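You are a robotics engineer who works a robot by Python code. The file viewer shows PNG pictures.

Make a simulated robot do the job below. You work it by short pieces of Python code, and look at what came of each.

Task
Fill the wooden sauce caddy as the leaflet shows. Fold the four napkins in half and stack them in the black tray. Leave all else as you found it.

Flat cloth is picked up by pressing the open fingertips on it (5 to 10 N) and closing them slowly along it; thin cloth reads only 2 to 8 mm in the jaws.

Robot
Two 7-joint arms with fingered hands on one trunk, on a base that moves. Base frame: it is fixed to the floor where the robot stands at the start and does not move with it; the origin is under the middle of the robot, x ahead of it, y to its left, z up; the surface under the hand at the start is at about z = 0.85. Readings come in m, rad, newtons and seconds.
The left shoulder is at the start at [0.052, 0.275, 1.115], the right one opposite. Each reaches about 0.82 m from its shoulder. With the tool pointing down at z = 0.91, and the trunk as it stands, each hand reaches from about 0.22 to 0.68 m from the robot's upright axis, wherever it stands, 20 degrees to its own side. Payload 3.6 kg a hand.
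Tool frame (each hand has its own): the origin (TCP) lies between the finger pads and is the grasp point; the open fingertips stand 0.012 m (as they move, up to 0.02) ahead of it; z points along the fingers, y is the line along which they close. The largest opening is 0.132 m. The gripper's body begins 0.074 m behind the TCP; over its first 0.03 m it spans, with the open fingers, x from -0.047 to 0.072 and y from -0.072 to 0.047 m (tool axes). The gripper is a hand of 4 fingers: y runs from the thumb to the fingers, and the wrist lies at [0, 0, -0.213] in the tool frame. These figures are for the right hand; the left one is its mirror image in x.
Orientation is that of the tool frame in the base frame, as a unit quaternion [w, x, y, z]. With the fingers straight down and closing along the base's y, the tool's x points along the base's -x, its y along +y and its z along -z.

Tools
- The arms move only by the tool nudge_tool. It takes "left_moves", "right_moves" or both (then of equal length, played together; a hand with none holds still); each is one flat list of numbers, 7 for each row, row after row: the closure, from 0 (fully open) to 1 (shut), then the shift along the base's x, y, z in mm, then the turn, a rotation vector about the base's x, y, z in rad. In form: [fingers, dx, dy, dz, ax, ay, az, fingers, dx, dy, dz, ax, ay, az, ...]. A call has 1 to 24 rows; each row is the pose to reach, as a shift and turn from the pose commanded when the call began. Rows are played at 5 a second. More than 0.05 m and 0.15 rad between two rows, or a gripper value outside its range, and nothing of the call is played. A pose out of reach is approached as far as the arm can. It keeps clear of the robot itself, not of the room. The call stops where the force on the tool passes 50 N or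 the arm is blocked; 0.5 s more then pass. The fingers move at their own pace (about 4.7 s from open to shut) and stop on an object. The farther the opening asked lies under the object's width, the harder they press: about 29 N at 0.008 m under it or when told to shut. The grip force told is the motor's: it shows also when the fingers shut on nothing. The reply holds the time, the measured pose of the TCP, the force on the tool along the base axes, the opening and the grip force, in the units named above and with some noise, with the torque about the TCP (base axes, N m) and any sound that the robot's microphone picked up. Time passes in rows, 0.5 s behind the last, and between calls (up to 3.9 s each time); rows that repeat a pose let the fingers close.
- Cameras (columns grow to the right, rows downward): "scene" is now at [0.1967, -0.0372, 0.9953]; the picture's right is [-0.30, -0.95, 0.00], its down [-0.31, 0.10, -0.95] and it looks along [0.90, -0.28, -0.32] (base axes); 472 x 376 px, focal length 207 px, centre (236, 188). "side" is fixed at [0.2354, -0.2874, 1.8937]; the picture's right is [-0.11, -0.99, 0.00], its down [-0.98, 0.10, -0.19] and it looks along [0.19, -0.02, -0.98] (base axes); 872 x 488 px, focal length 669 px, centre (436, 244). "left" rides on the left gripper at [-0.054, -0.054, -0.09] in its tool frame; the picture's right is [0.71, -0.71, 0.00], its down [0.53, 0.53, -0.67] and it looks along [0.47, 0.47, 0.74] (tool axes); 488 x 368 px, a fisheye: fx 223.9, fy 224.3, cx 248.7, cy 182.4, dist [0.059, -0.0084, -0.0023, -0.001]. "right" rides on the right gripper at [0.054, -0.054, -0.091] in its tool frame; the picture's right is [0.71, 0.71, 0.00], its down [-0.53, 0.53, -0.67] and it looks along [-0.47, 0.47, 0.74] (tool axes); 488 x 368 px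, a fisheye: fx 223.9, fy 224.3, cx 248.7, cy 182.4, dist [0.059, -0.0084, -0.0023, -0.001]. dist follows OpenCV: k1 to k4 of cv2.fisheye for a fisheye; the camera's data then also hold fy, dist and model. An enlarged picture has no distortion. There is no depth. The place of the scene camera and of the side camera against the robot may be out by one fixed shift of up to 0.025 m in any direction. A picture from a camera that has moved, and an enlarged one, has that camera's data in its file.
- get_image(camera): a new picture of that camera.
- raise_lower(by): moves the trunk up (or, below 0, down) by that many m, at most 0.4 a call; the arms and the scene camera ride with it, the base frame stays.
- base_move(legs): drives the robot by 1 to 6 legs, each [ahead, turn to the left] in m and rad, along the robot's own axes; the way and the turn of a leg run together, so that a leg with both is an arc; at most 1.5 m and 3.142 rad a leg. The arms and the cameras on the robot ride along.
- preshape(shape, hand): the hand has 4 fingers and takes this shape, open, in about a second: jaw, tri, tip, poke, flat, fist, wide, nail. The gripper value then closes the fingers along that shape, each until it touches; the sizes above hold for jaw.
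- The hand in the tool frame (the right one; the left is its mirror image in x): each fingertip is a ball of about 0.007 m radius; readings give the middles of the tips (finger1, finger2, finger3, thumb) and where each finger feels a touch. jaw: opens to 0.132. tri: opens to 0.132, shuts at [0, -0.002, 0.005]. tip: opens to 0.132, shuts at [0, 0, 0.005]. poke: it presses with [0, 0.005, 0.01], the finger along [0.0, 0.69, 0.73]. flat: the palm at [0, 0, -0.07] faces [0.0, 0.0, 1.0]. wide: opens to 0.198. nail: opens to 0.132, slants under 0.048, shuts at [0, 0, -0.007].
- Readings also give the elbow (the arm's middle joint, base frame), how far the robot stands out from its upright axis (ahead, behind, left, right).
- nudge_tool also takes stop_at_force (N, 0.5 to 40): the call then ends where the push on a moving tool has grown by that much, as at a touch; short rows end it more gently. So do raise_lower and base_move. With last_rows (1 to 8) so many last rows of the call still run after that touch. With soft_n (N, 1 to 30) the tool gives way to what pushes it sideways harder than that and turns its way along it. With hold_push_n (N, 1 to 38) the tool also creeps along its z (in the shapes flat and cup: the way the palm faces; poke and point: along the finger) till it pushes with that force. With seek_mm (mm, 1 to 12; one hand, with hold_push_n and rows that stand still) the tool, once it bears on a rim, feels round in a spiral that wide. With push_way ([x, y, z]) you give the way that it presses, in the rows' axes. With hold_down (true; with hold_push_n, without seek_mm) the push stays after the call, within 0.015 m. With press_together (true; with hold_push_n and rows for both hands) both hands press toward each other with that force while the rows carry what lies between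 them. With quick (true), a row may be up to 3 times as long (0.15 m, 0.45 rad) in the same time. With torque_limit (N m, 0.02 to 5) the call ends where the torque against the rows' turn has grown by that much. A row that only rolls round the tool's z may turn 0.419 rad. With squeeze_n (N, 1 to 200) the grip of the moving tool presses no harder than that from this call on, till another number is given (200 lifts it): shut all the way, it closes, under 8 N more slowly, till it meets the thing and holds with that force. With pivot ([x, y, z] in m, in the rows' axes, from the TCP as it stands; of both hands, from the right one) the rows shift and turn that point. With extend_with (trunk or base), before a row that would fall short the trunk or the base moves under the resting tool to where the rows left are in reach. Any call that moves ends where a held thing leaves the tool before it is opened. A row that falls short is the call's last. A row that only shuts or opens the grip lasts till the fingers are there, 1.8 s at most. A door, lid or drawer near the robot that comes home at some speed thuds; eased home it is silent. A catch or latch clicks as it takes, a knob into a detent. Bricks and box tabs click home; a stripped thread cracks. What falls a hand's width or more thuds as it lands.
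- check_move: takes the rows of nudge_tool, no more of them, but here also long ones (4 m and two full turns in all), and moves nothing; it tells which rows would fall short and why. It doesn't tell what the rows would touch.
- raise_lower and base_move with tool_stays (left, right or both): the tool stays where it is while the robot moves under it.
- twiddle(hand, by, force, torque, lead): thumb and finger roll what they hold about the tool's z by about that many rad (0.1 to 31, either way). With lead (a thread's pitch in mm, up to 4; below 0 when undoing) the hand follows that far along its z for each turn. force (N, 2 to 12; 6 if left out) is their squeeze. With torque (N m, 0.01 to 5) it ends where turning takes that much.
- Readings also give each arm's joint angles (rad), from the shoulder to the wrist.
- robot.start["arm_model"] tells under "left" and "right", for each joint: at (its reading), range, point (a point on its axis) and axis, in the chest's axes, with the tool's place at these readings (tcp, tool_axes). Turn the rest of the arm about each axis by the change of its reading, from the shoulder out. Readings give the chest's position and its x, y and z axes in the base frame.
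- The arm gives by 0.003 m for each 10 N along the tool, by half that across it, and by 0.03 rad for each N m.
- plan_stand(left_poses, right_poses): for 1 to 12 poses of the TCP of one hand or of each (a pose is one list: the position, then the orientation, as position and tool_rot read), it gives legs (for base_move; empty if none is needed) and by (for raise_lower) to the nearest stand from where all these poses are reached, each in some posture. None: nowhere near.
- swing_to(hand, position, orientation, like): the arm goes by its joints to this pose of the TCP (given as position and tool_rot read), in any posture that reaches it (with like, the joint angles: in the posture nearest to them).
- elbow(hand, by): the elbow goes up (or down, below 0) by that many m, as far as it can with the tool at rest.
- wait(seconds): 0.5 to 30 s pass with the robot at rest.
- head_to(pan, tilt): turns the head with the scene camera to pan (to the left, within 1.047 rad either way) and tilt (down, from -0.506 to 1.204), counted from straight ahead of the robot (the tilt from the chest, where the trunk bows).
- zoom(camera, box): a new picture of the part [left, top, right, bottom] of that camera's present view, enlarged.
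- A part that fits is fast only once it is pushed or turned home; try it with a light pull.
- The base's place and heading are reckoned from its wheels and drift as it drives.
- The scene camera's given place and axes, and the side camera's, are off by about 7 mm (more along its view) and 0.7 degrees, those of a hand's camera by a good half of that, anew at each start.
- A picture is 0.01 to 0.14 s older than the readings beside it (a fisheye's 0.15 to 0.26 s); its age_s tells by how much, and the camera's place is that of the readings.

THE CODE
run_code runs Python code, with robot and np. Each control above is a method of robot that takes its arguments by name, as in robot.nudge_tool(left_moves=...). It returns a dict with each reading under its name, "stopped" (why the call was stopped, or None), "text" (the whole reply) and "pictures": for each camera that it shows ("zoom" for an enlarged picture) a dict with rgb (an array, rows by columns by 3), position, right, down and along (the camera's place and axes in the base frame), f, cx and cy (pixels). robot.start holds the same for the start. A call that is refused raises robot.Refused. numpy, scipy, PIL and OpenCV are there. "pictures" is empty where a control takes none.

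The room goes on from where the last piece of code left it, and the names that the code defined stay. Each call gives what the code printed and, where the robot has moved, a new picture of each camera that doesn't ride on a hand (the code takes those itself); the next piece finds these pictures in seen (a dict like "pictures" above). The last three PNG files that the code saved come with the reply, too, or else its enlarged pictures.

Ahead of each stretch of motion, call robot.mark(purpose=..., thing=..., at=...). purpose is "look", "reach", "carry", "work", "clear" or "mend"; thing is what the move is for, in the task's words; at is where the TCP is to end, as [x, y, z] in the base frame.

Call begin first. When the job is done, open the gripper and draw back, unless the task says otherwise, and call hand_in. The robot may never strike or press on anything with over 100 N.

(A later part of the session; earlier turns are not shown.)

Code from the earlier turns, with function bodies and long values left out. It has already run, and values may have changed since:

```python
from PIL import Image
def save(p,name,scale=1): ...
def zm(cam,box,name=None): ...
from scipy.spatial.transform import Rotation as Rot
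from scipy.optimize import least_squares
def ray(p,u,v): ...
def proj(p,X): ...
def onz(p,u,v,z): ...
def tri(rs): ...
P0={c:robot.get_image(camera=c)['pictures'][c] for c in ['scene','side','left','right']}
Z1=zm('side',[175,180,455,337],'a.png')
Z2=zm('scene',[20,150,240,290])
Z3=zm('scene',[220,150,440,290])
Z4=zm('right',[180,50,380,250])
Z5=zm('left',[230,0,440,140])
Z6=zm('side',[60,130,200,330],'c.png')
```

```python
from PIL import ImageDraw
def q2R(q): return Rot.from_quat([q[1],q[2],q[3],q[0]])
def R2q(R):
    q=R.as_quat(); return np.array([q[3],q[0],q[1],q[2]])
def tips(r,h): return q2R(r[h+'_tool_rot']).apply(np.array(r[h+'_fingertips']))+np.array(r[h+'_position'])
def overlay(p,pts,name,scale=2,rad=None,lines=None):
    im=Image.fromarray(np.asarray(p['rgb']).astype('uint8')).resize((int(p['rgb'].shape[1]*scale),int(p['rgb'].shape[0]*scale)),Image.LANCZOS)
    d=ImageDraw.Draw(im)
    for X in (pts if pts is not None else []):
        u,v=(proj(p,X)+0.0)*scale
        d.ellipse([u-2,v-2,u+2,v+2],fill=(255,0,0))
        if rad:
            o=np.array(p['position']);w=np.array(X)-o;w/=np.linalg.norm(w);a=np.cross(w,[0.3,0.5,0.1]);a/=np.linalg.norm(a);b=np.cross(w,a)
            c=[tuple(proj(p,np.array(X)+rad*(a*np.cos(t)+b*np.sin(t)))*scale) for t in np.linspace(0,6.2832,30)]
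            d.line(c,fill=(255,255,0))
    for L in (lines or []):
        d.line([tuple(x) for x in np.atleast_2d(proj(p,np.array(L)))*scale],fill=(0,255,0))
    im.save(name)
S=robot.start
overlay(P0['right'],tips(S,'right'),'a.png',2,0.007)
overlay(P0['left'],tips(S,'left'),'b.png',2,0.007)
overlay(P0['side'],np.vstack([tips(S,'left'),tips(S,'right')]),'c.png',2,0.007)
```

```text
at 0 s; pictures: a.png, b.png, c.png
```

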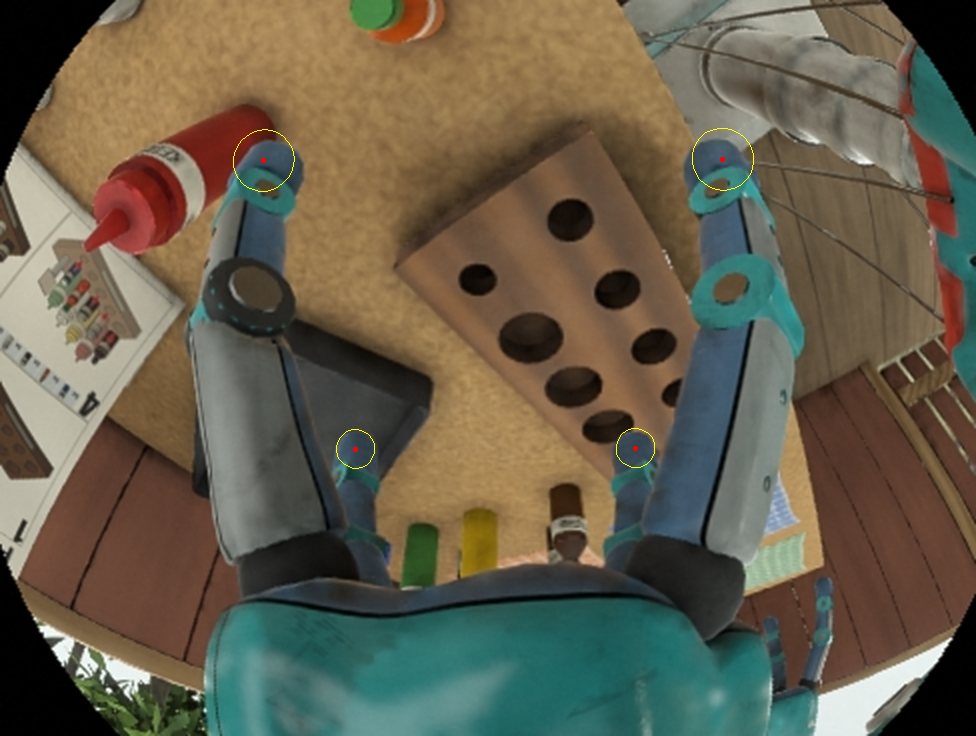

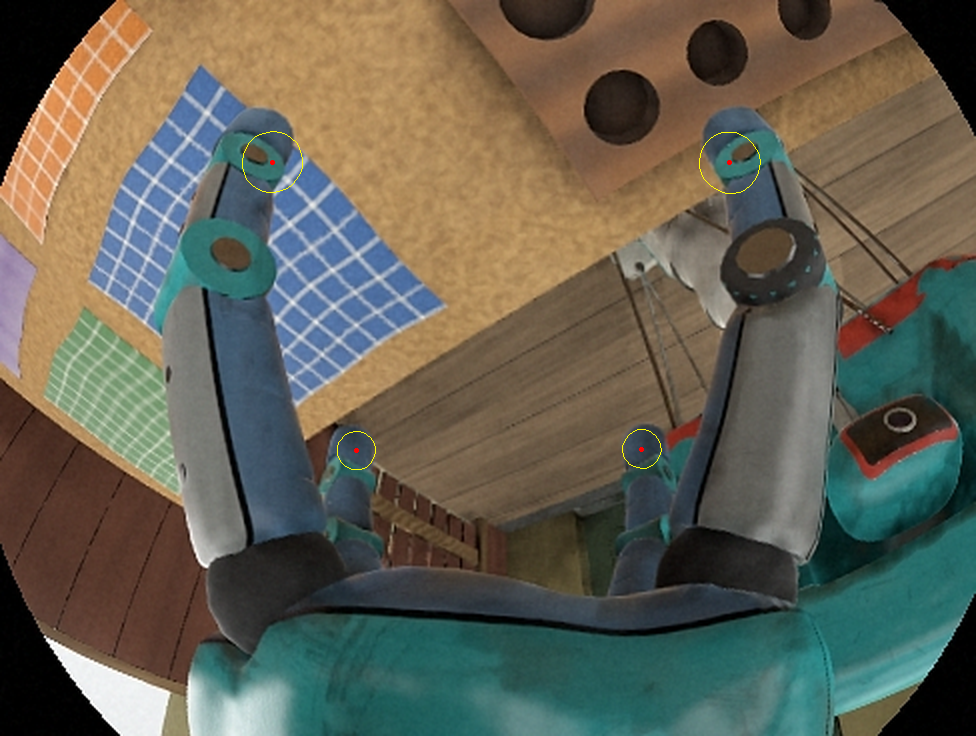

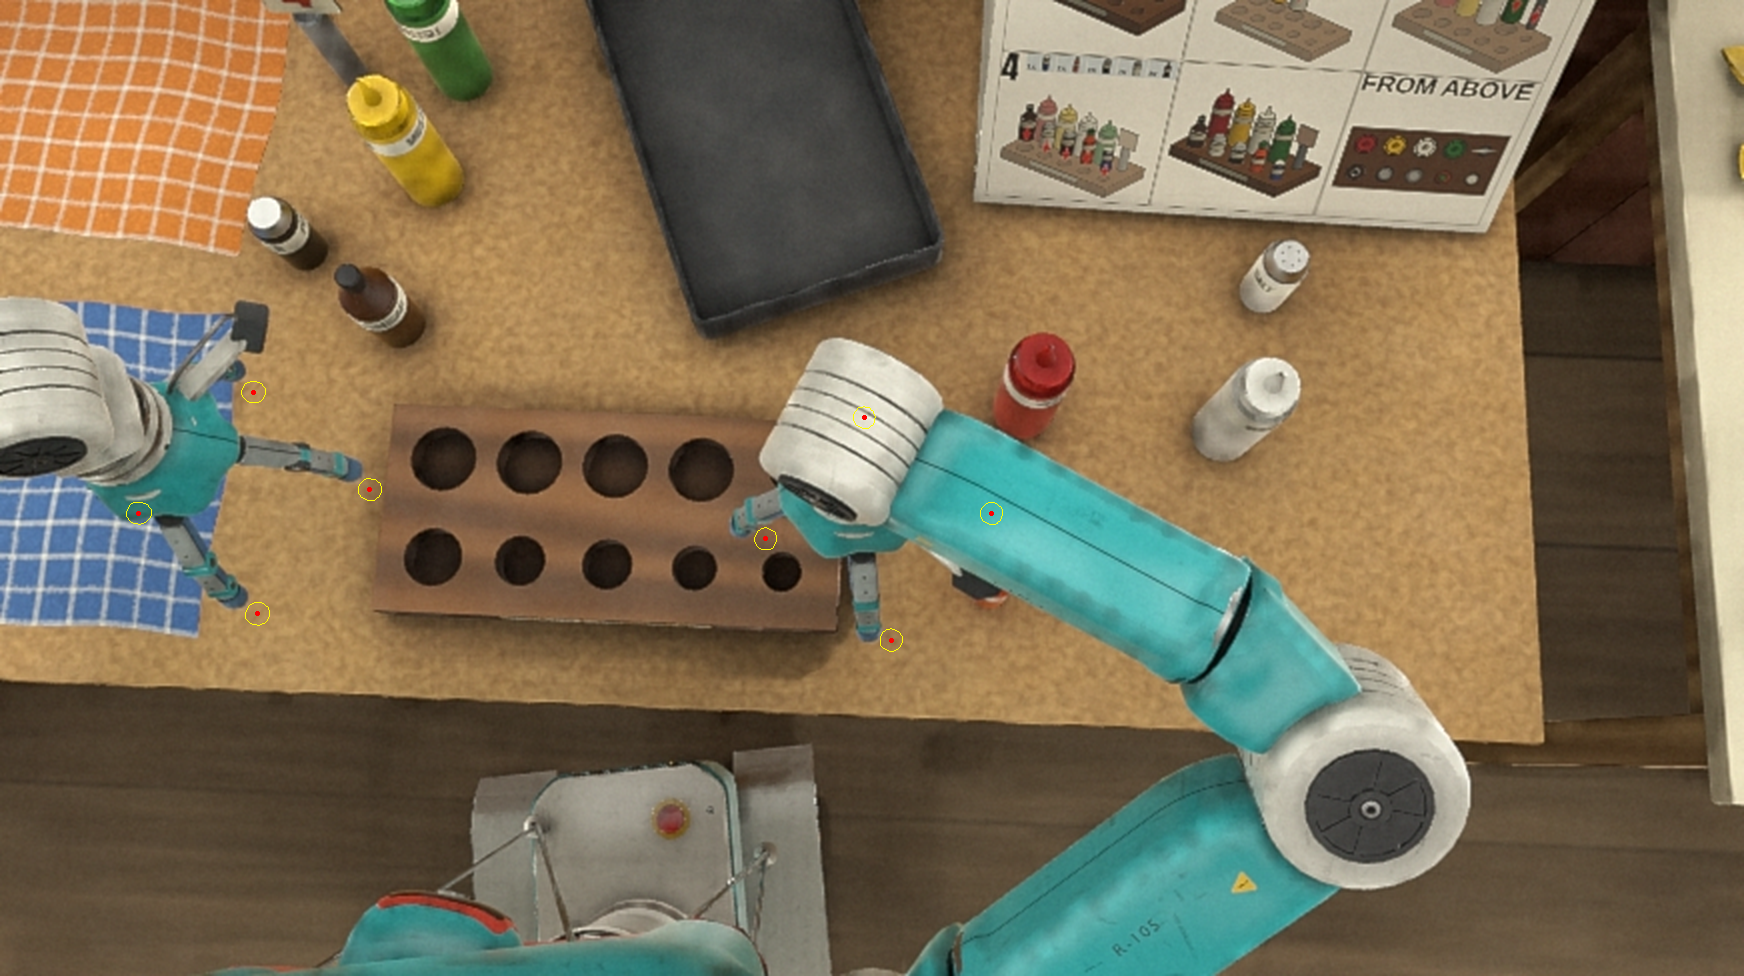

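```python
ZT={}
boxes={'right':[[110,55,160,105],[335,55,385,105],[160,205,196,241],[300,205,336,241]],
       'left':[[105,40,155,90],[343,40,393,90],[158,200,194,236],[304,200,340,236]]}
for h in boxes:
    ZT[h]=[zm(h,b) for b in boxes[h]]
    Image.fromarray(np.vstack([np.hstack([z['rgb'] for z in ZT[h][:2]]),np.hstack([z['rgb'] for z in ZT[h][2:]])]).astype('uint8')).save(h+'.png')
```

```text
at 0 s; pictures: right.png, left.png
```

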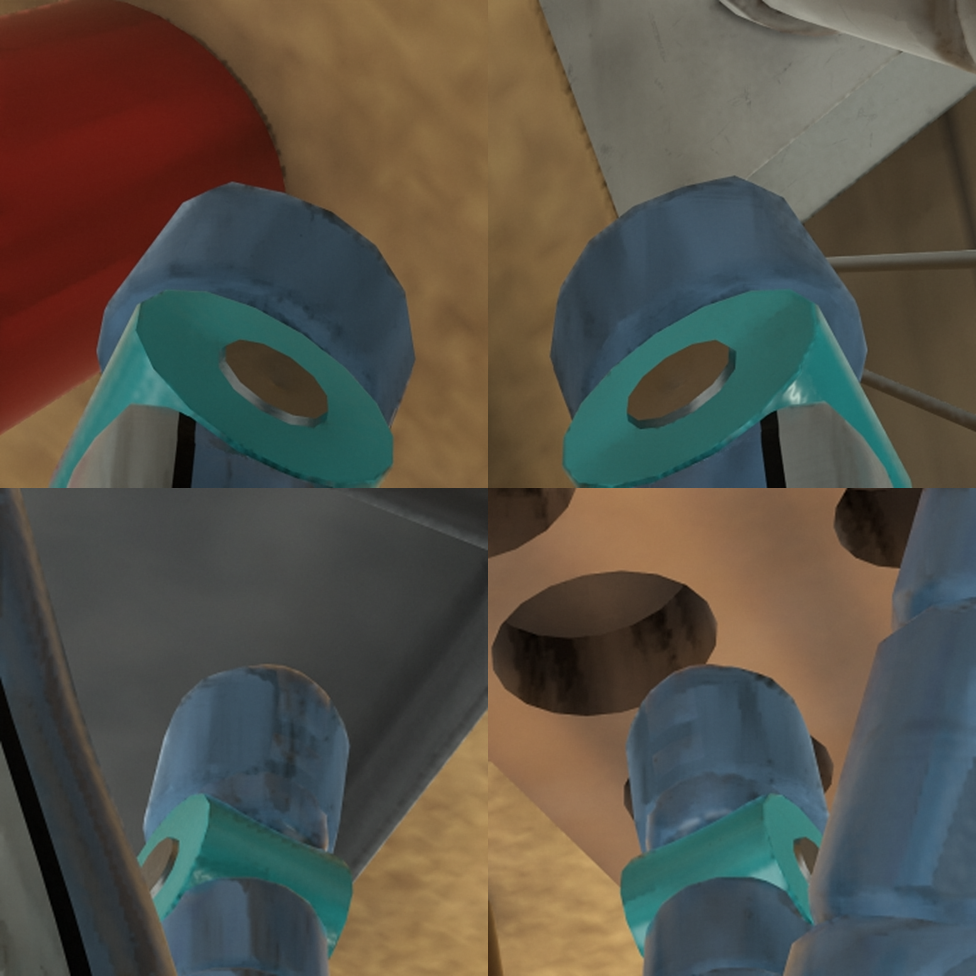

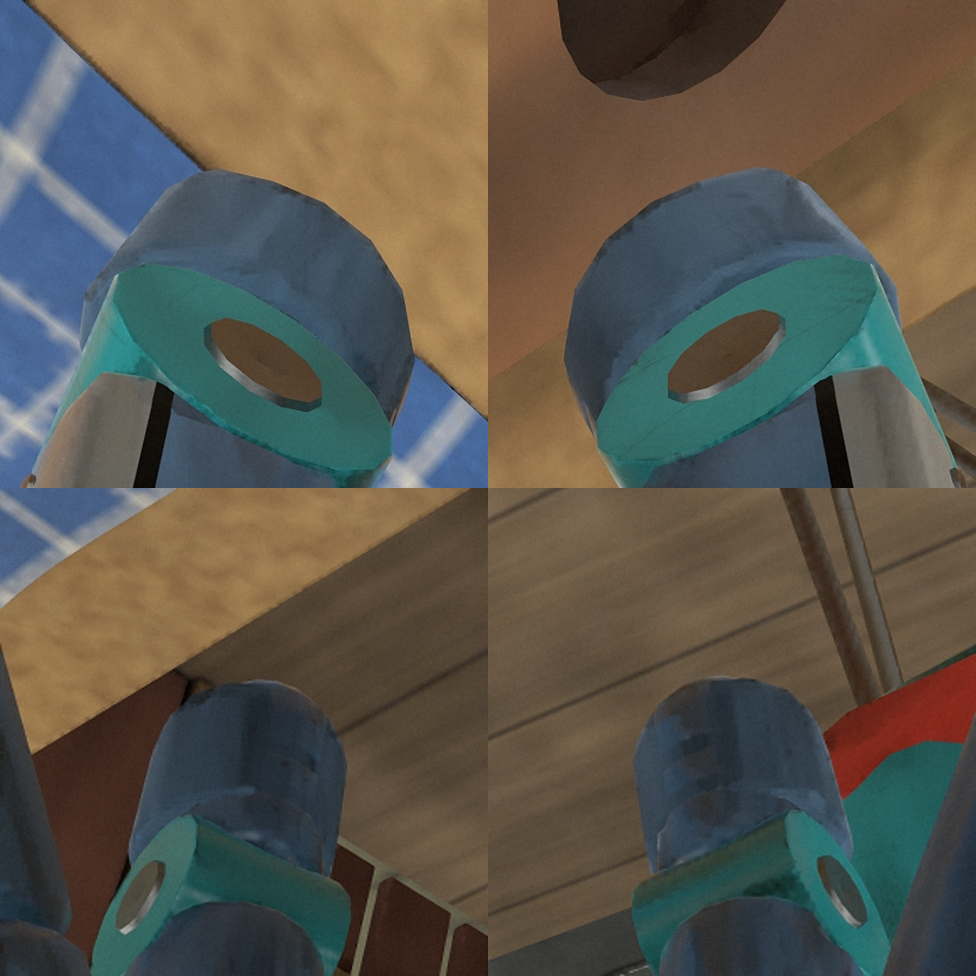

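```python
from scipy import ndimage as ndi
def hole_contour(p,u,v,rmax,n=48,thr=None):
    g=np.asarray(p['rgb']).astype(float); g=g[...,0]
    pts=[]
    for t in np.linspace(0,2*np.pi,n,endpoint=False):
        rr=np.arange(2,rmax,0.25); uu=u+rr*np.cos(t); vv=v+rr*np.sin(t)
        ok=(uu>1)&(vv>1)&(uu<g.shape[1]-2)&(vv<g.shape[0]-2)
        s=ndi.map_coordinates(g,[vv[ok]-0.5,uu[ok]-0.5],order=1)
        if len(s)<16: continue
        th=thr
        idx=np.where(s>th)[0]
        if len(idx)==0 or idx[0]<4: continue
        i=idx[0]
        ds=np.gradient(ndi.gaussian_filter1d(s,2)); lo=max(i-8,0);hi=min(i+8,len(s))
        j=lo+np.argmax(ds[lo:hi])
        pts.append((uu[ok][j],vv[ok][j]))
    return np.array(pts)
obs=[] # cam, pic, hole, pts
H={'side':(Z1,1,{'B1':(146.5,153.5),'B2':(280,159.5),'B3':(413.5,165),'B4':(547,171),'F1':(130,306.5),'F2':(265.5,312),'F3':(401,318),'F4':(536,323.5),'F5':(672,329.5)},60,80),
'scene':(Z2,2,{'B1':(492,238),'B2':(710,228),'F1':(391,342),'F2':(688,322)},70,80),
'scene2':(Z3,2,{'B3':(55,217),'B4':(247,208),'B5':(424,198),'F3':(98,305),'F4':(345,290),'F5':(571,275)},50,80),
'right':(Z4,2,{'F5':(469,363),'B5':(276,492),'F4':(566,509),'B4':(384,611),'F3':(643,627),'B3':(472,710),'B2':(545,792)},42,72),
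'left':(Z5,2,{'F1':(257,580),'F2':(446,438),'F3':(693,249),'B1':(148,337)},75,82)}
ims=[]
for c,(p,s,hs,rm,th) in H.items():
    im=np.asarray(p['rgb']).astype('uint8').copy()
    for h,(u,v) in hs.items():
        pts=hole_contour(p,u/s,v/s,rm,thr=th)
        obs.append((c.rstrip('2'),p,h,pts))
        for a,b in pts: im[int(b),int(a)]=(0,255,0)
    ims.append(im)
W=Image.new('RGB',(1460,976))
for im,xy in zip(ims,[(0,0),(0,500),(480,500),(972,0),(972,488)]): W.paste(Image.fromarray(im),xy)
W.save('a.png')
```

```text
at 0 s; pictures: a.png
```

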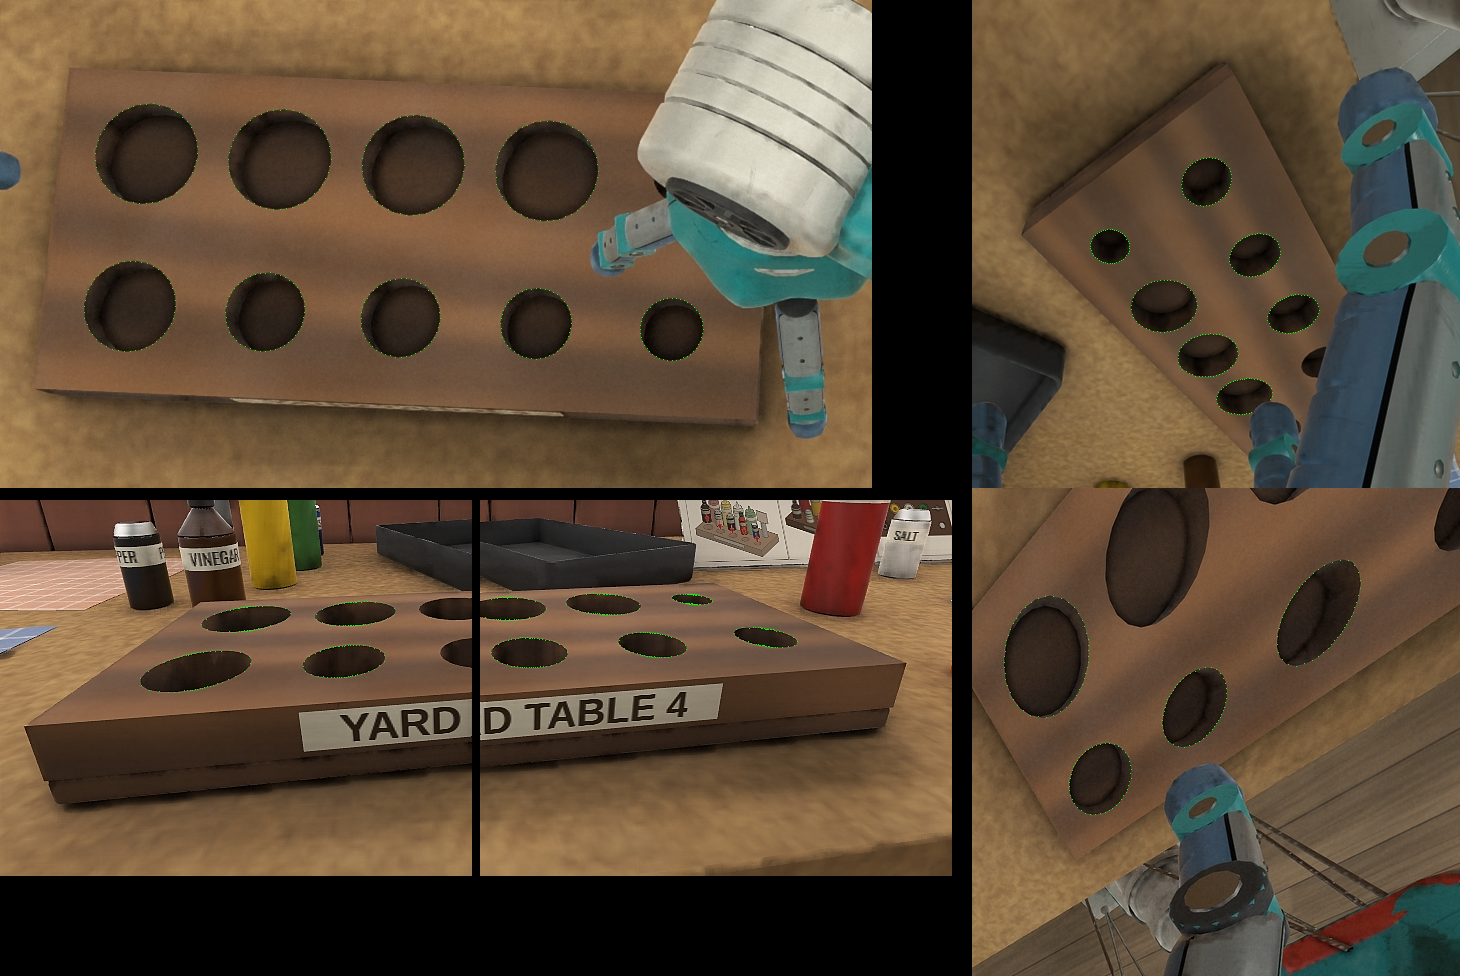

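```python
def camR(p): 
    M=np.stack([p['right'],p['down'],p['along']],1); U,_,Vt=np.linalg.svd(M); return U@Vt
def corr(p,c,extra=None):
    # c: 6 numbers, shift and turn in the camera's own axes
    R=camR(p); q=dict(p); q['position']=np.array(p['position'])+R@c[:3]
    R2=R@Rot.from_rotvec(c[3:6]).as_matrix()
    if extra is not None: q['position']=q['position']+extra
    q['right'],q['down'],q['along']=R2[:,0],R2[:,1],R2[:,2]
    return q
def rays(p,pts):
    pts=np.atleast_2d(pts)
    if p.get('model')=='fisheye': return np.array([ray(p,*x)[1] for x in pts])
    c=np.stack([(pts[:,0]-p['cx'])/p['f'],(pts[:,1]-p['cy'])/p['f'],np.ones(len(pts))],1)
    d=c@np.stack([p['right'],p['down'],p['along']],0); return d/np.linalg.norm(d,axis=1)[:,None]
def onzs(p,pts,z):
    d=rays(p,pts); o=np.array(p['position']); return o+d*((z-o[2])/d[:,2])[:,None]
HN=['B1','B2','B3','B4','B5','F1','F2','F3','F4','F5']
tipobs=[('right',ZT['right'][0],'right',3,(258,340)),('right',ZT['right'][1],'right',0,(220,337)),('right',ZT['right'][2],'right',2,(257,267)),('right',ZT['right'][3],'right',1,(230,269)),
('left',ZT['left'][0],'left',0,(247,335)),('left',ZT['left'][1],'left',3,(244,334)),('left',ZT['left'][2],'left',1,(252,284)),('left',ZT['left'][3],'left',2,(242,282)),
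('side',Z6,'left',3,(428,255)),('side',Z6,'left',2,(288,410)),('side',Z6,'left',0,(286,134)),('side',Z1,'right',1,(608,259)),('side',Z1,'right',0,(807,421))]
TP={h:tips(S,h) for h in ['left','right']}
def unpack(x):
    C={c:x[6*i:6*i+6] for i,c in enumerate(['side','scene','left','right'])}
    sh=x[24:27]; arm={'left':x[27:30],'right':x[30:33]}; zt=x[33]; g=x[34:39]; rad=x[39:49]
    e1=np.array([np.sin(g[2]),-np.cos(g[2])]); e2=np.array([np.cos(g[2]),np.sin(g[2])])
    hc={n:g[:2]+e1*g[3]*(int(n[1])-3)+e2*g[4]*(0.5 if n[0]=='B' else -0.5) for n in HN}
    return C,sh,arm,zt,hc,dict(zip(HN,rad))
def res(x):
    C,sh,arm,zt,hc,rad=unpack(x); r=[]
    ex=lambda c: sh if c in('side','scene') else arm[c]
    for c,p,h,pts in obs:
        q=corr(p,C[c],ex(c)); X=onzs(q,pts,zt)
        r+=list((np.linalg.norm(X[:,:2]-hc[h],axis=1)-rad[h])/0.0005)
    for c,p,h,i,uv in tipobs:
        q=corr(p,C[c],ex(c)); o,d=ray(q,*uv); w=TP[h][i]+arm[h]-o
        r+=list((w-d*(w@d))/(0.001))
    for c in C:
        k=1 if c in('side','scene') else 0.55
        r+=list(C[c][:3]/(np.array([0.004,0.004,0.006])*k))+list(C[c][3:]/(0.007*k))
    r+=list(sh/0.012)+list(arm['left']/0.002)+list(arm['right']/0.002)
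    return np.array(r)
x0=np.zeros(49);x0[33]=0.89;x0[34:39]=[0.4,-0.1,0,0.065,0.07];x0[39:]=0.02
sol=least_squares(res,x0,loss='soft_l1',f_scale=2.5,x_scale=0.01)
C,sh,arm,zt,hc,rad=unpack(sol.x)
print(C,sh,arm,zt,sol.x[34:39],hc,rad,sep='\n');rr=res(sol.x);print(np.std(rr[:-72]),rr[-72:].round(1))
```

```text
{'side': array([ 0.0003,  0.001 ,  0.001 ,  0.0003, -0.002 , -0.0077]), 'scene': array([ 0.0006,  0.001 ,  0.002 ,  0.001 , -0.0063, -0.0001]), 'left': array([-0.0002,  0.0018,  0.0061,  0.0002,  0.0046,  0.0014]), 'right': array([ 0.0002, -0.0034, -0.0023, -0.0074, -0.0038,  0.003 ])}
[-0.0054 -0.0093 -0.0205]
{'left': array([ 0.0004, -0.0039, -0.0003]), 'right': array([-0.0003,  0.0044,  0.0008])}
0.8870671928370839
[ 0.423  -0.1198 -0.1419  0.0649  0.0747]
{'B1': array([0.4784, 0.0034]), 'B2': array([ 0.4692, -0.0609]), 'B3': array([ 0.46  , -0.1251]), 'B4': array([ 0.4508, -0.1893]), 'B5': array([ 0.4417, -0.2535]), 'F1': array([0.4044, 0.0139]), 'F2': array([ 0.3952, -0.0503]), 'F3': array([ 0.3861, -0.1145]), 'F4': array([ 0.3769, -0.1787]), 'F5': array([ 0.3677, -0.2429])}
{'B1': np.float64(0.024767367508041618), 'B2': np.float64(0.024732866066843717), 'B3': np.float64(0.024700577776298895), 'B4': np.float64(0.024731235277914796), 'B5': np.float64(0.013007402879958567), 'F1': np.float64(0.021860294209683464), 'F2': np.float64(0.01892084993921431), 'F3': np.float64(0.01892468589269182), 'F4': np.float64(0.01694457962172197), 'F5': np.float64(0.014979898904450738)}
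0.42484716653102117 [-0.6  0.1 -0.4 -0.2 -0.8 -0.5 -0.1  0.9  0.3 -0.3  0.1 -0.  -1.1 -1.4 -1.   1.   0.7 -0.7  0.6  1.   1.  -0.4 -0.3  0.3 -0.7 -0.1 -0.2  0.1  0.6
  0.3 -0.   0.6  0.3  0.5 -0.9  0.   0.3 -0.6  0.   0.1  0.2  0.2  0.  -0.3 -1.1  0.2  0.3  0.3  0.1 -0.9 -0.  -0.1  0.8  1.8  0.1  1.2  0.4  0.1
 -1.6 -0.7 -1.9 -1.   0.8 -0.4 -0.8 -1.7  0.2 -1.9 -0.1 -0.1  2.2  0.4]
at 0 s; pictures: none, as the robot has not moved
```

```python
def fix(p,c):
    return corr(p,C[c],sh if c in('side','scene') else None)
def zf(c,box,name=None,scale=1):
    p=fix(zm(c,box),c)
    if name: save(p,name,scale)
    return p
ZA=zf('side',[480,110,680,240],'a.png'); ZB=zf('scene',[360,80,472,230],'b.png',2); ZC=zf('scene',[60,88,180,188],'c.png',2)
ZD=zf('side',[110,0,280,180]); 
```

```text
at 0 s; pictures: a.png, b.png, c.png
```

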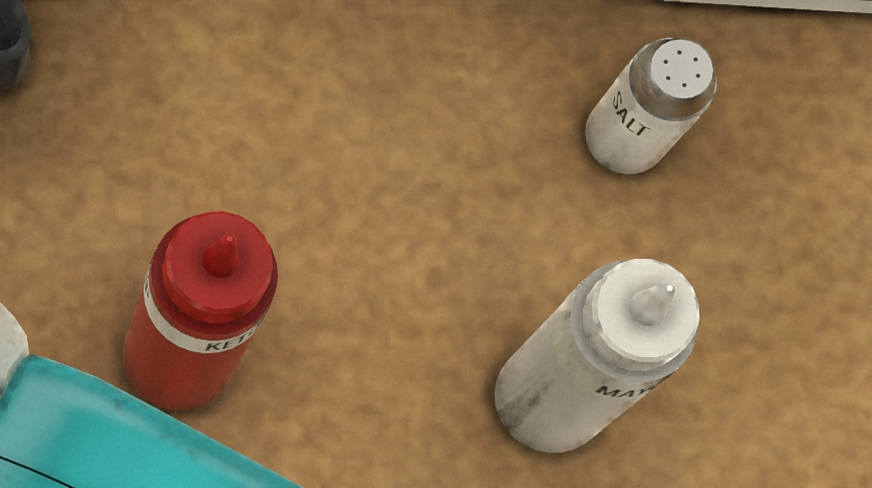

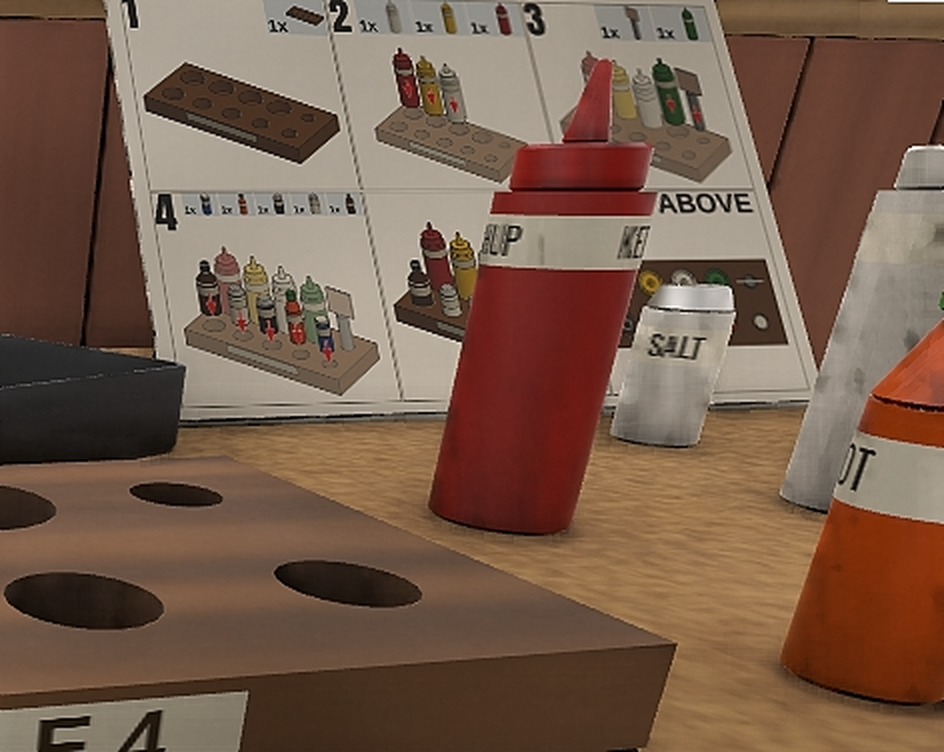

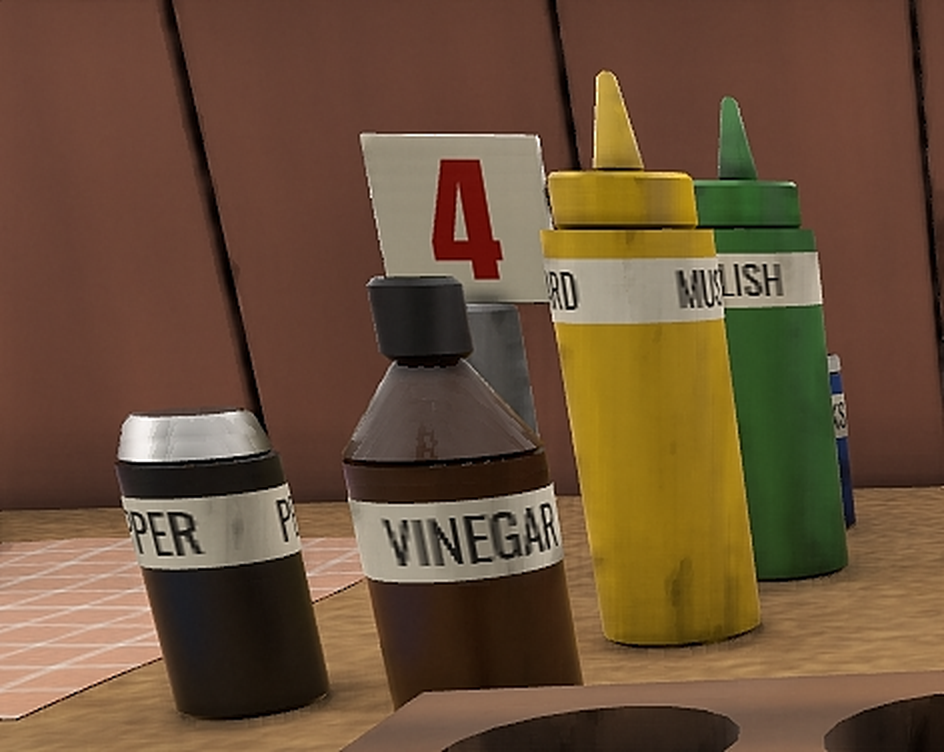

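```python
save(ZD,'a.png',1.5)
ZE=zf('right',[160,0,240,40],'b.png',1)
ZF=zf('side',[130,0,250,60],'c.png',1)
```

```text
at 0 s; pictures: a.png, b.png, c.png
```

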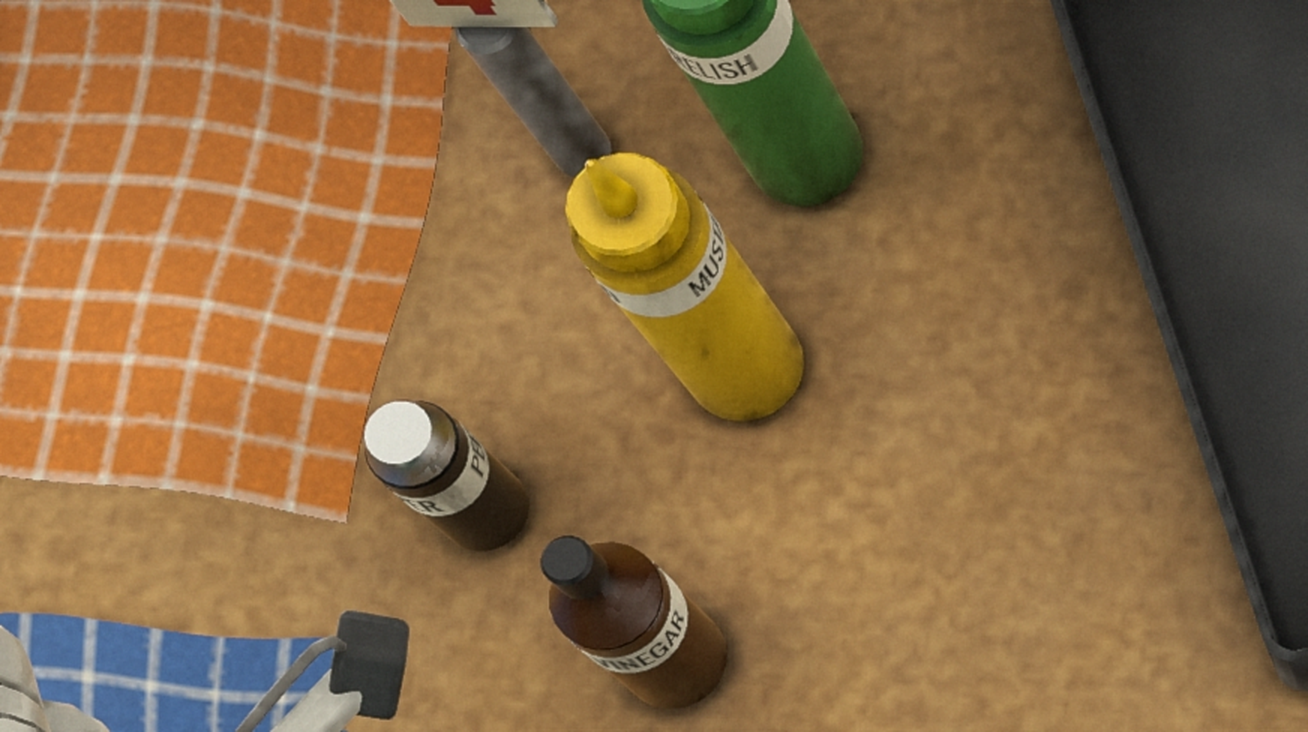

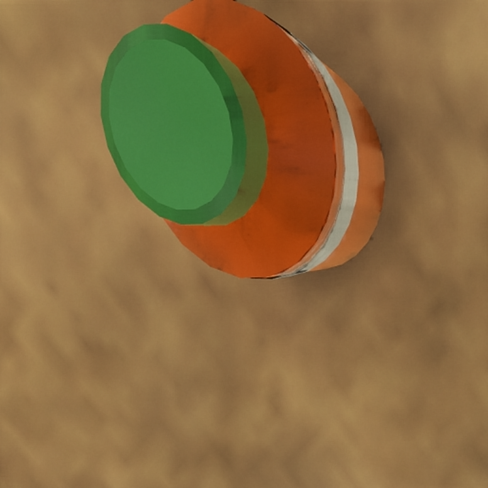

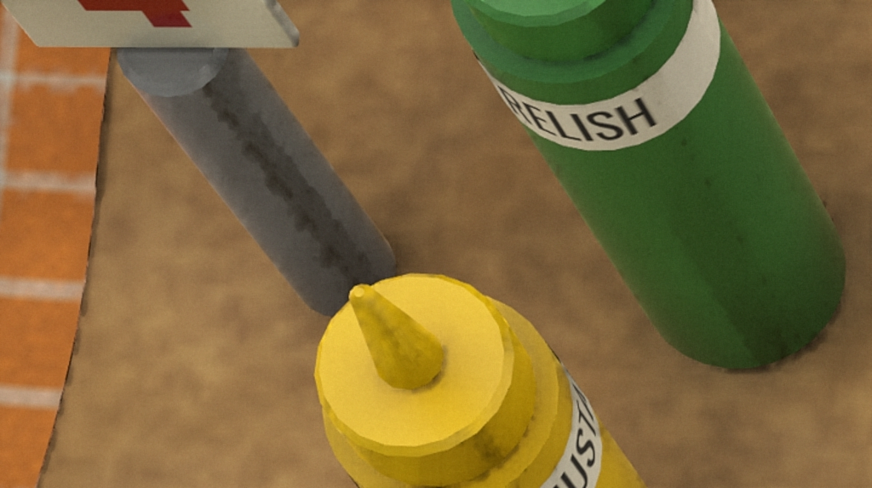

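```python
def T(*a):
    X,e=tri([ray(p,u/s,v/s) for p,s,u,v in a]); return X,np.round(np.array(e)*1000,1)
print('red tip',T((ZA,1,230,239),(ZB,2,605,60)))
print('salt top',T((ZA,1,682,68.5),(ZB,2,697,285)))
print('yel tip',T((ZD,1.5,590,163),(ZC,2,604,71)))
print('pepper top',T((ZD,1.5,398,432),(ZC,2,186,411)))
print('vin top',T((ZD,1.5,567,561),(ZC,2,414,279)))
print('napkin corner',T((ZD,1.5,347,521),(ZC,2,12,720)))
print('sign bl',T((ZD,1.5,410,26),(ZC,2,389,303)))
# caddy base bottom corner
print('caddy FL',T((fix(Z1,'side'),1,36,389),(fix(Z2,'scene'),2,50,453)))
for z in (0.85,0.848,0.852):
  for nm,p,s,pts in [('red',ZA,1,[(123,355),(135,390),(178,411),(215,398)]),('white',ZA,1,[(495,395),(510,432),(553,452),(590,440)]),('salt',ZA,1,[(585,133),(598,162),(628,174),(655,163)]),
     ('yel',ZD,1.5,[(804,362),(790,401),(745,421),(705,406)]),('green',ZD,1.5,[(863,152),(850,188),(805,207),(768,195)]),('pep',ZD,1.5,[(529,505),(517,537),(482,550),(457,541)]),('vin',ZD,1.5,[(727,657),(712,692),(672,708),(640,695)])]:
    X=onzs(p,np.array(pts)/s,z)[:,:2]
    A=np.c_[2*X,np.ones(len(X))];b=(X**2).sum(1);k=np.linalg.lstsq(A,b,rcond=None)[0]
    print(z,nm,k[:2],np.sqrt(k[2]+k[0]**2+k[1]**2))
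```

```text
red tip (array([ 0.4823, -0.4409,  1.0155]), array([0.1, 0.1]))
salt top (array([ 0.56  , -0.6428,  0.9286]), array([0.2, 0.2]))
yel tip (array([0.7212, 0.0134, 1.016 ]), array([0.2, 0.2]))
pepper top (array([0.6705, 0.1182, 0.9286]), array([0.3, 0.3]))
vin top (array([0.6004, 0.0445, 0.9624]), array([0.2, 0.2]))
napkin corner (array([0.6714, 0.1737, 0.85  ]), array([0.8, 0.8]))
sign bl (array([0.822 , 0.1035, 0.9487]), array([0.5, 0.5]))
caddy FL (array([0.3688, 0.0601, 0.8873]), array([0.6, 0.6]))
0.85 red [ 0.4819 -0.4406] 0.023111154451836105
0.85 white [ 0.4499 -0.5944] 0.023887773619585908
0.85 salt [ 0.5603 -0.6426] 0.017196985058354583
0.85 yel [0.7209 0.0126] 0.022732486072496103
0.85 green [ 0.811  -0.0151] 0.022721639688859655
0.85 pep [0.6704 0.1175] 0.016633983611187498
0.85 vin [0.601  0.0444] 0.019646218495511344
0.848 red [ 0.4824 -0.4409] 0.02315638012032299
0.848 white [ 0.4503 -0.5949] 0.023934519035670575
0.848 salt [ 0.5609 -0.6433] 0.017230637429400973
0.848 yel [0.7218 0.0132] 0.022776970733828145
0.848 green [ 0.8121 -0.0145] 0.022766103125151652
0.848 pep [0.6713 0.1183] 0.01666653425811481
0.848 vin [0.6017 0.0451] 0.019684663713228776
0.852 red [ 0.4815 -0.4404] 0.023065928783342553
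0.852 white [ 0.4494 -0.5938] 0.023841028203519122
0.852 salt [ 0.5596 -0.6419] 0.017163332687267958
0.852 yel [0.7199 0.012 ] 0.02268800141112393
0.852 green [ 0.8098 -0.0156] 0.022677176252521178
0.852 pep [0.6696 0.1167] 0.016601432964286723
0.852 vin [0.6002 0.0438] 0.019607773277784443
at 0 s; pictures: none, as the robot has not moved
```

```python
Ps=fix(P0['side'],'side');Pc=fix(P0['scene'],'scene')
print('edge',onz(Ps,0,340,.85),onz(Ps,400,356,.85),onz(Ps,772,371.5,.85),onz(Ps,758,100,.85))
for z in (0.0,0.2,0.3,0.4): print(z,onz(Ps,320,382,z),onz(Ps,406,373,z),onz(Ps,238,390,z))
print('tray',[onz(Ps,u,v,.89) for u,v in [(350,160),(470,121),(430,0),(295,0)]])
zf('side',[200,330,480,488],'a.png')
save(zf('scene',[100,250,472,376]),'b.png',2)
save(zf('left',[140,90,420,300]),'c.png',2)
dn=[0,0,1,0]
for nm,pp in [('yel',[.721,.013,.98]),('green',[.811,-.015,.98]),('blue',[.95,-.05,.91])]:
    print(nm,robot.plan_stand(left_poses=[pp+dn])['text'])
```

```text
edge [0.3491 0.3553 0.85  ] [ 0.2657 -0.2455  0.85  ] [ 0.1879 -0.7989  0.85  ] [ 0.6177 -0.8612  0.85  ]
0.0 [0.2475 0.0216 0.    ] [ 0.2484 -0.2151  0.    ] [0.2481 0.2461 0.    ]
0.2 [ 0.2455 -0.0125  0.2   ] [ 0.2464 -0.2239  0.2   ] [0.2461 0.1881 0.2   ]
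0.3 [ 0.2446 -0.0295  0.3   ] [ 0.2454 -0.2282  0.3   ] [0.2451 0.1591 0.3   ]
0.4 [ 0.2436 -0.0465  0.4   ] [ 0.2443 -0.2326  0.4   ] [0.2441 0.1301 0.4   ]
tray [array([ 0.5675, -0.1973,  0.89  ]), array([ 0.6123, -0.3874,  0.89  ]), array([ 0.8241, -0.3455,  0.89  ]), array([ 0.8456, -0.1287,  0.89  ])]
yel legs: [[0.0, -0.464], [0.1677, 0.0], [0.0, 0.202]]
by: 0.0
green legs: [[0.0, -0.983], [0.2704, 0.0], [0.0, 0.459]]
by: 0.0
blue legs: [[0.0, 0.588], [0.2704, 0.0], [0.0, -2.159]]
by: 0.0
at 0 s; pictures: scene, side, a.png, b.png, c.png
```

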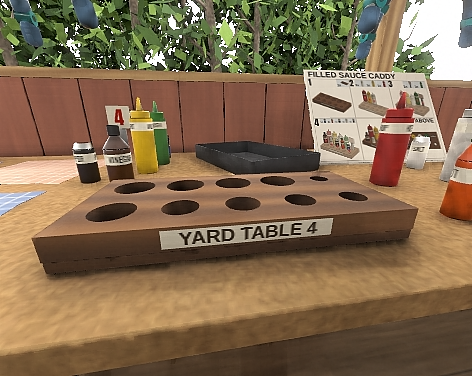

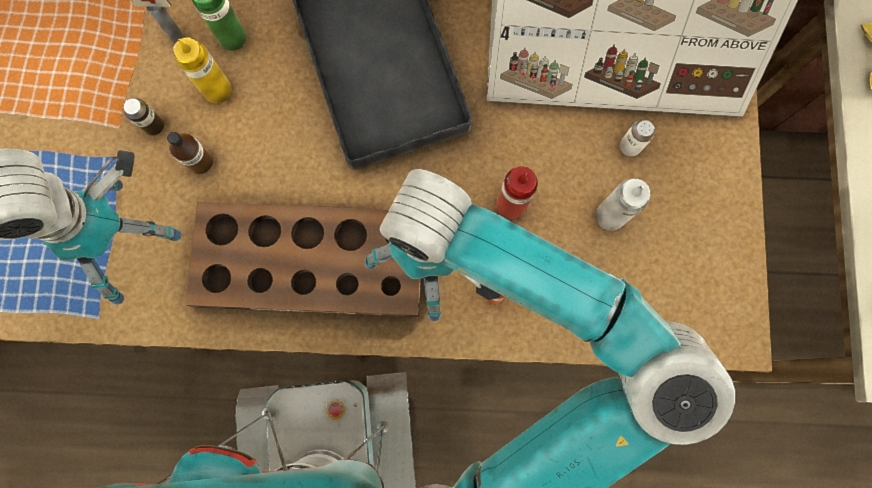

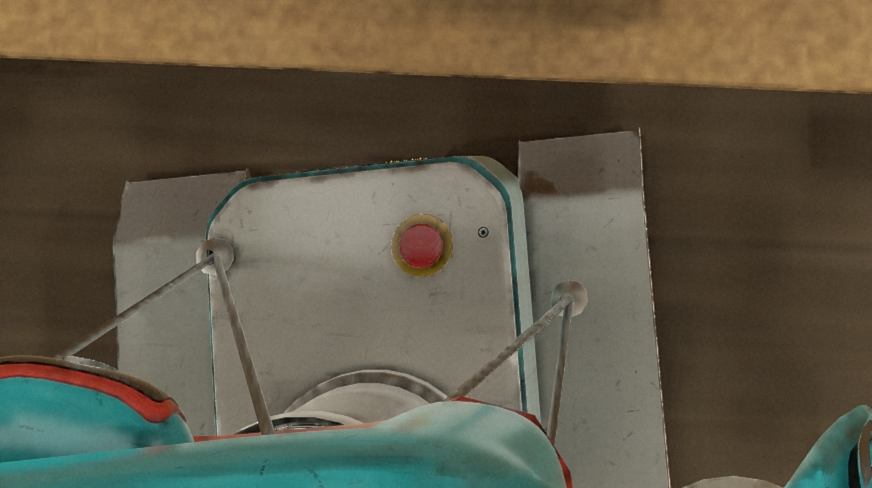

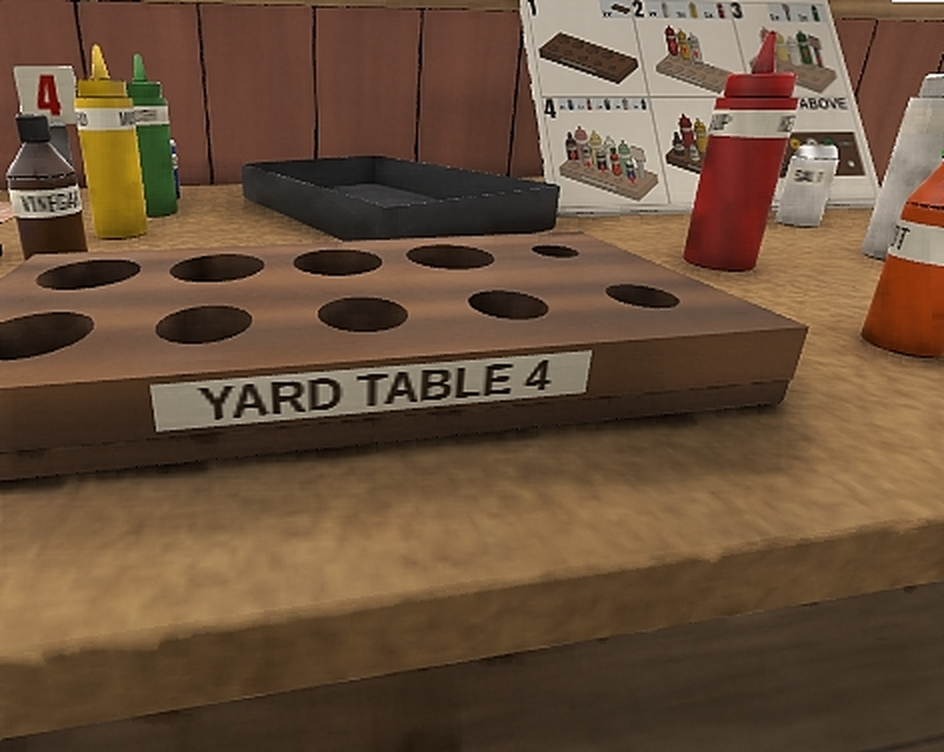

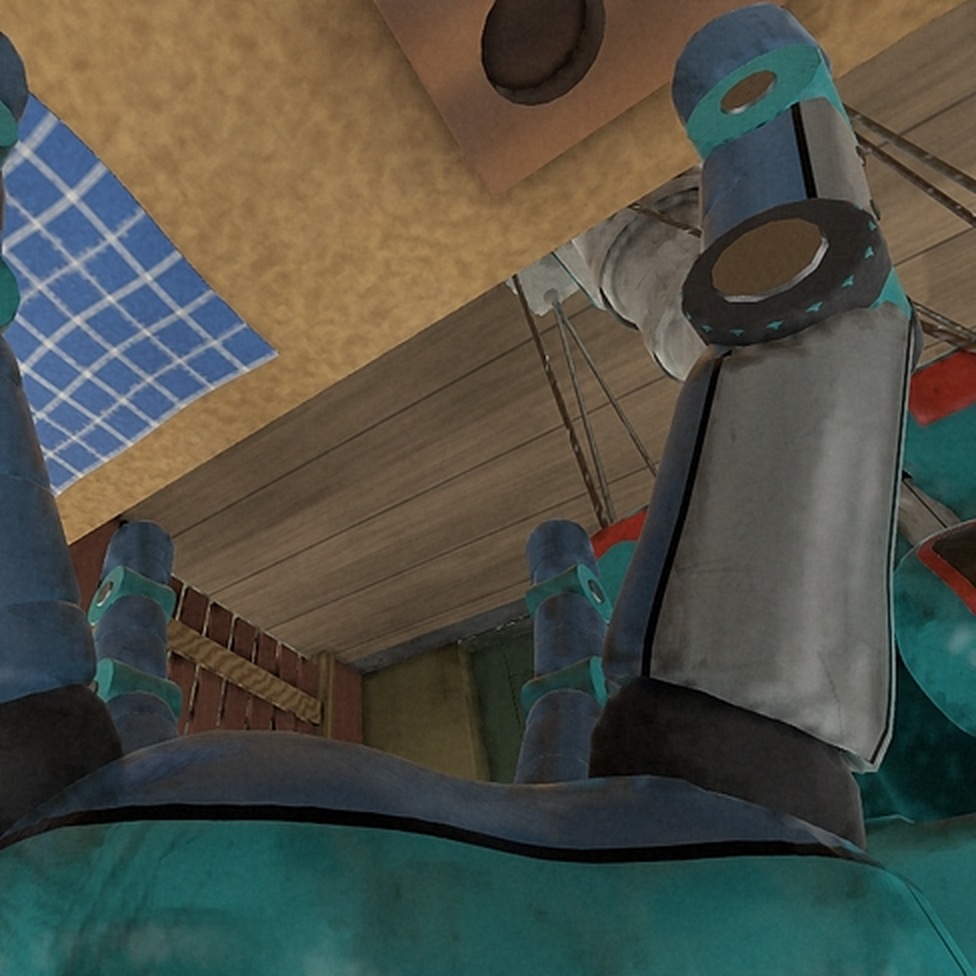

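```python
PL=fix(P0['left'],'left');PR=fix(P0['right'],'right')
print(Pc['position'],proj(PL,Pc['position']),proj(PR,Pc['position']),proj(Ps,Pc['position']))
o,d=ray(PL,450,210);print(o,d,[o+d*t for t in (.25,.3,.35,.4)])
ZL=zf('left',[330,60,488,300],'a.png',2); ZR=zf('right',[310,0,488,200],'b.png',2)
ZS=zf('side',[90,400,480,488],'c.png',1.5)
```

```text
[ 0.1926 -0.0476  0.9732] [448.6212 175.5397] [472.0504 168.1127] [248.2153 424.9064]
[0.4855 0.037  1.1467] [-0.8989 -0.179  -0.3999] [array([ 0.2608, -0.0077,  1.0468]), array([ 0.2158, -0.0167,  1.0268]), array([ 0.1709, -0.0256,  1.0068]), array([ 0.1259, -0.0346,  0.9868])]
at 0 s; pictures: a.png, b.png, c.png
```

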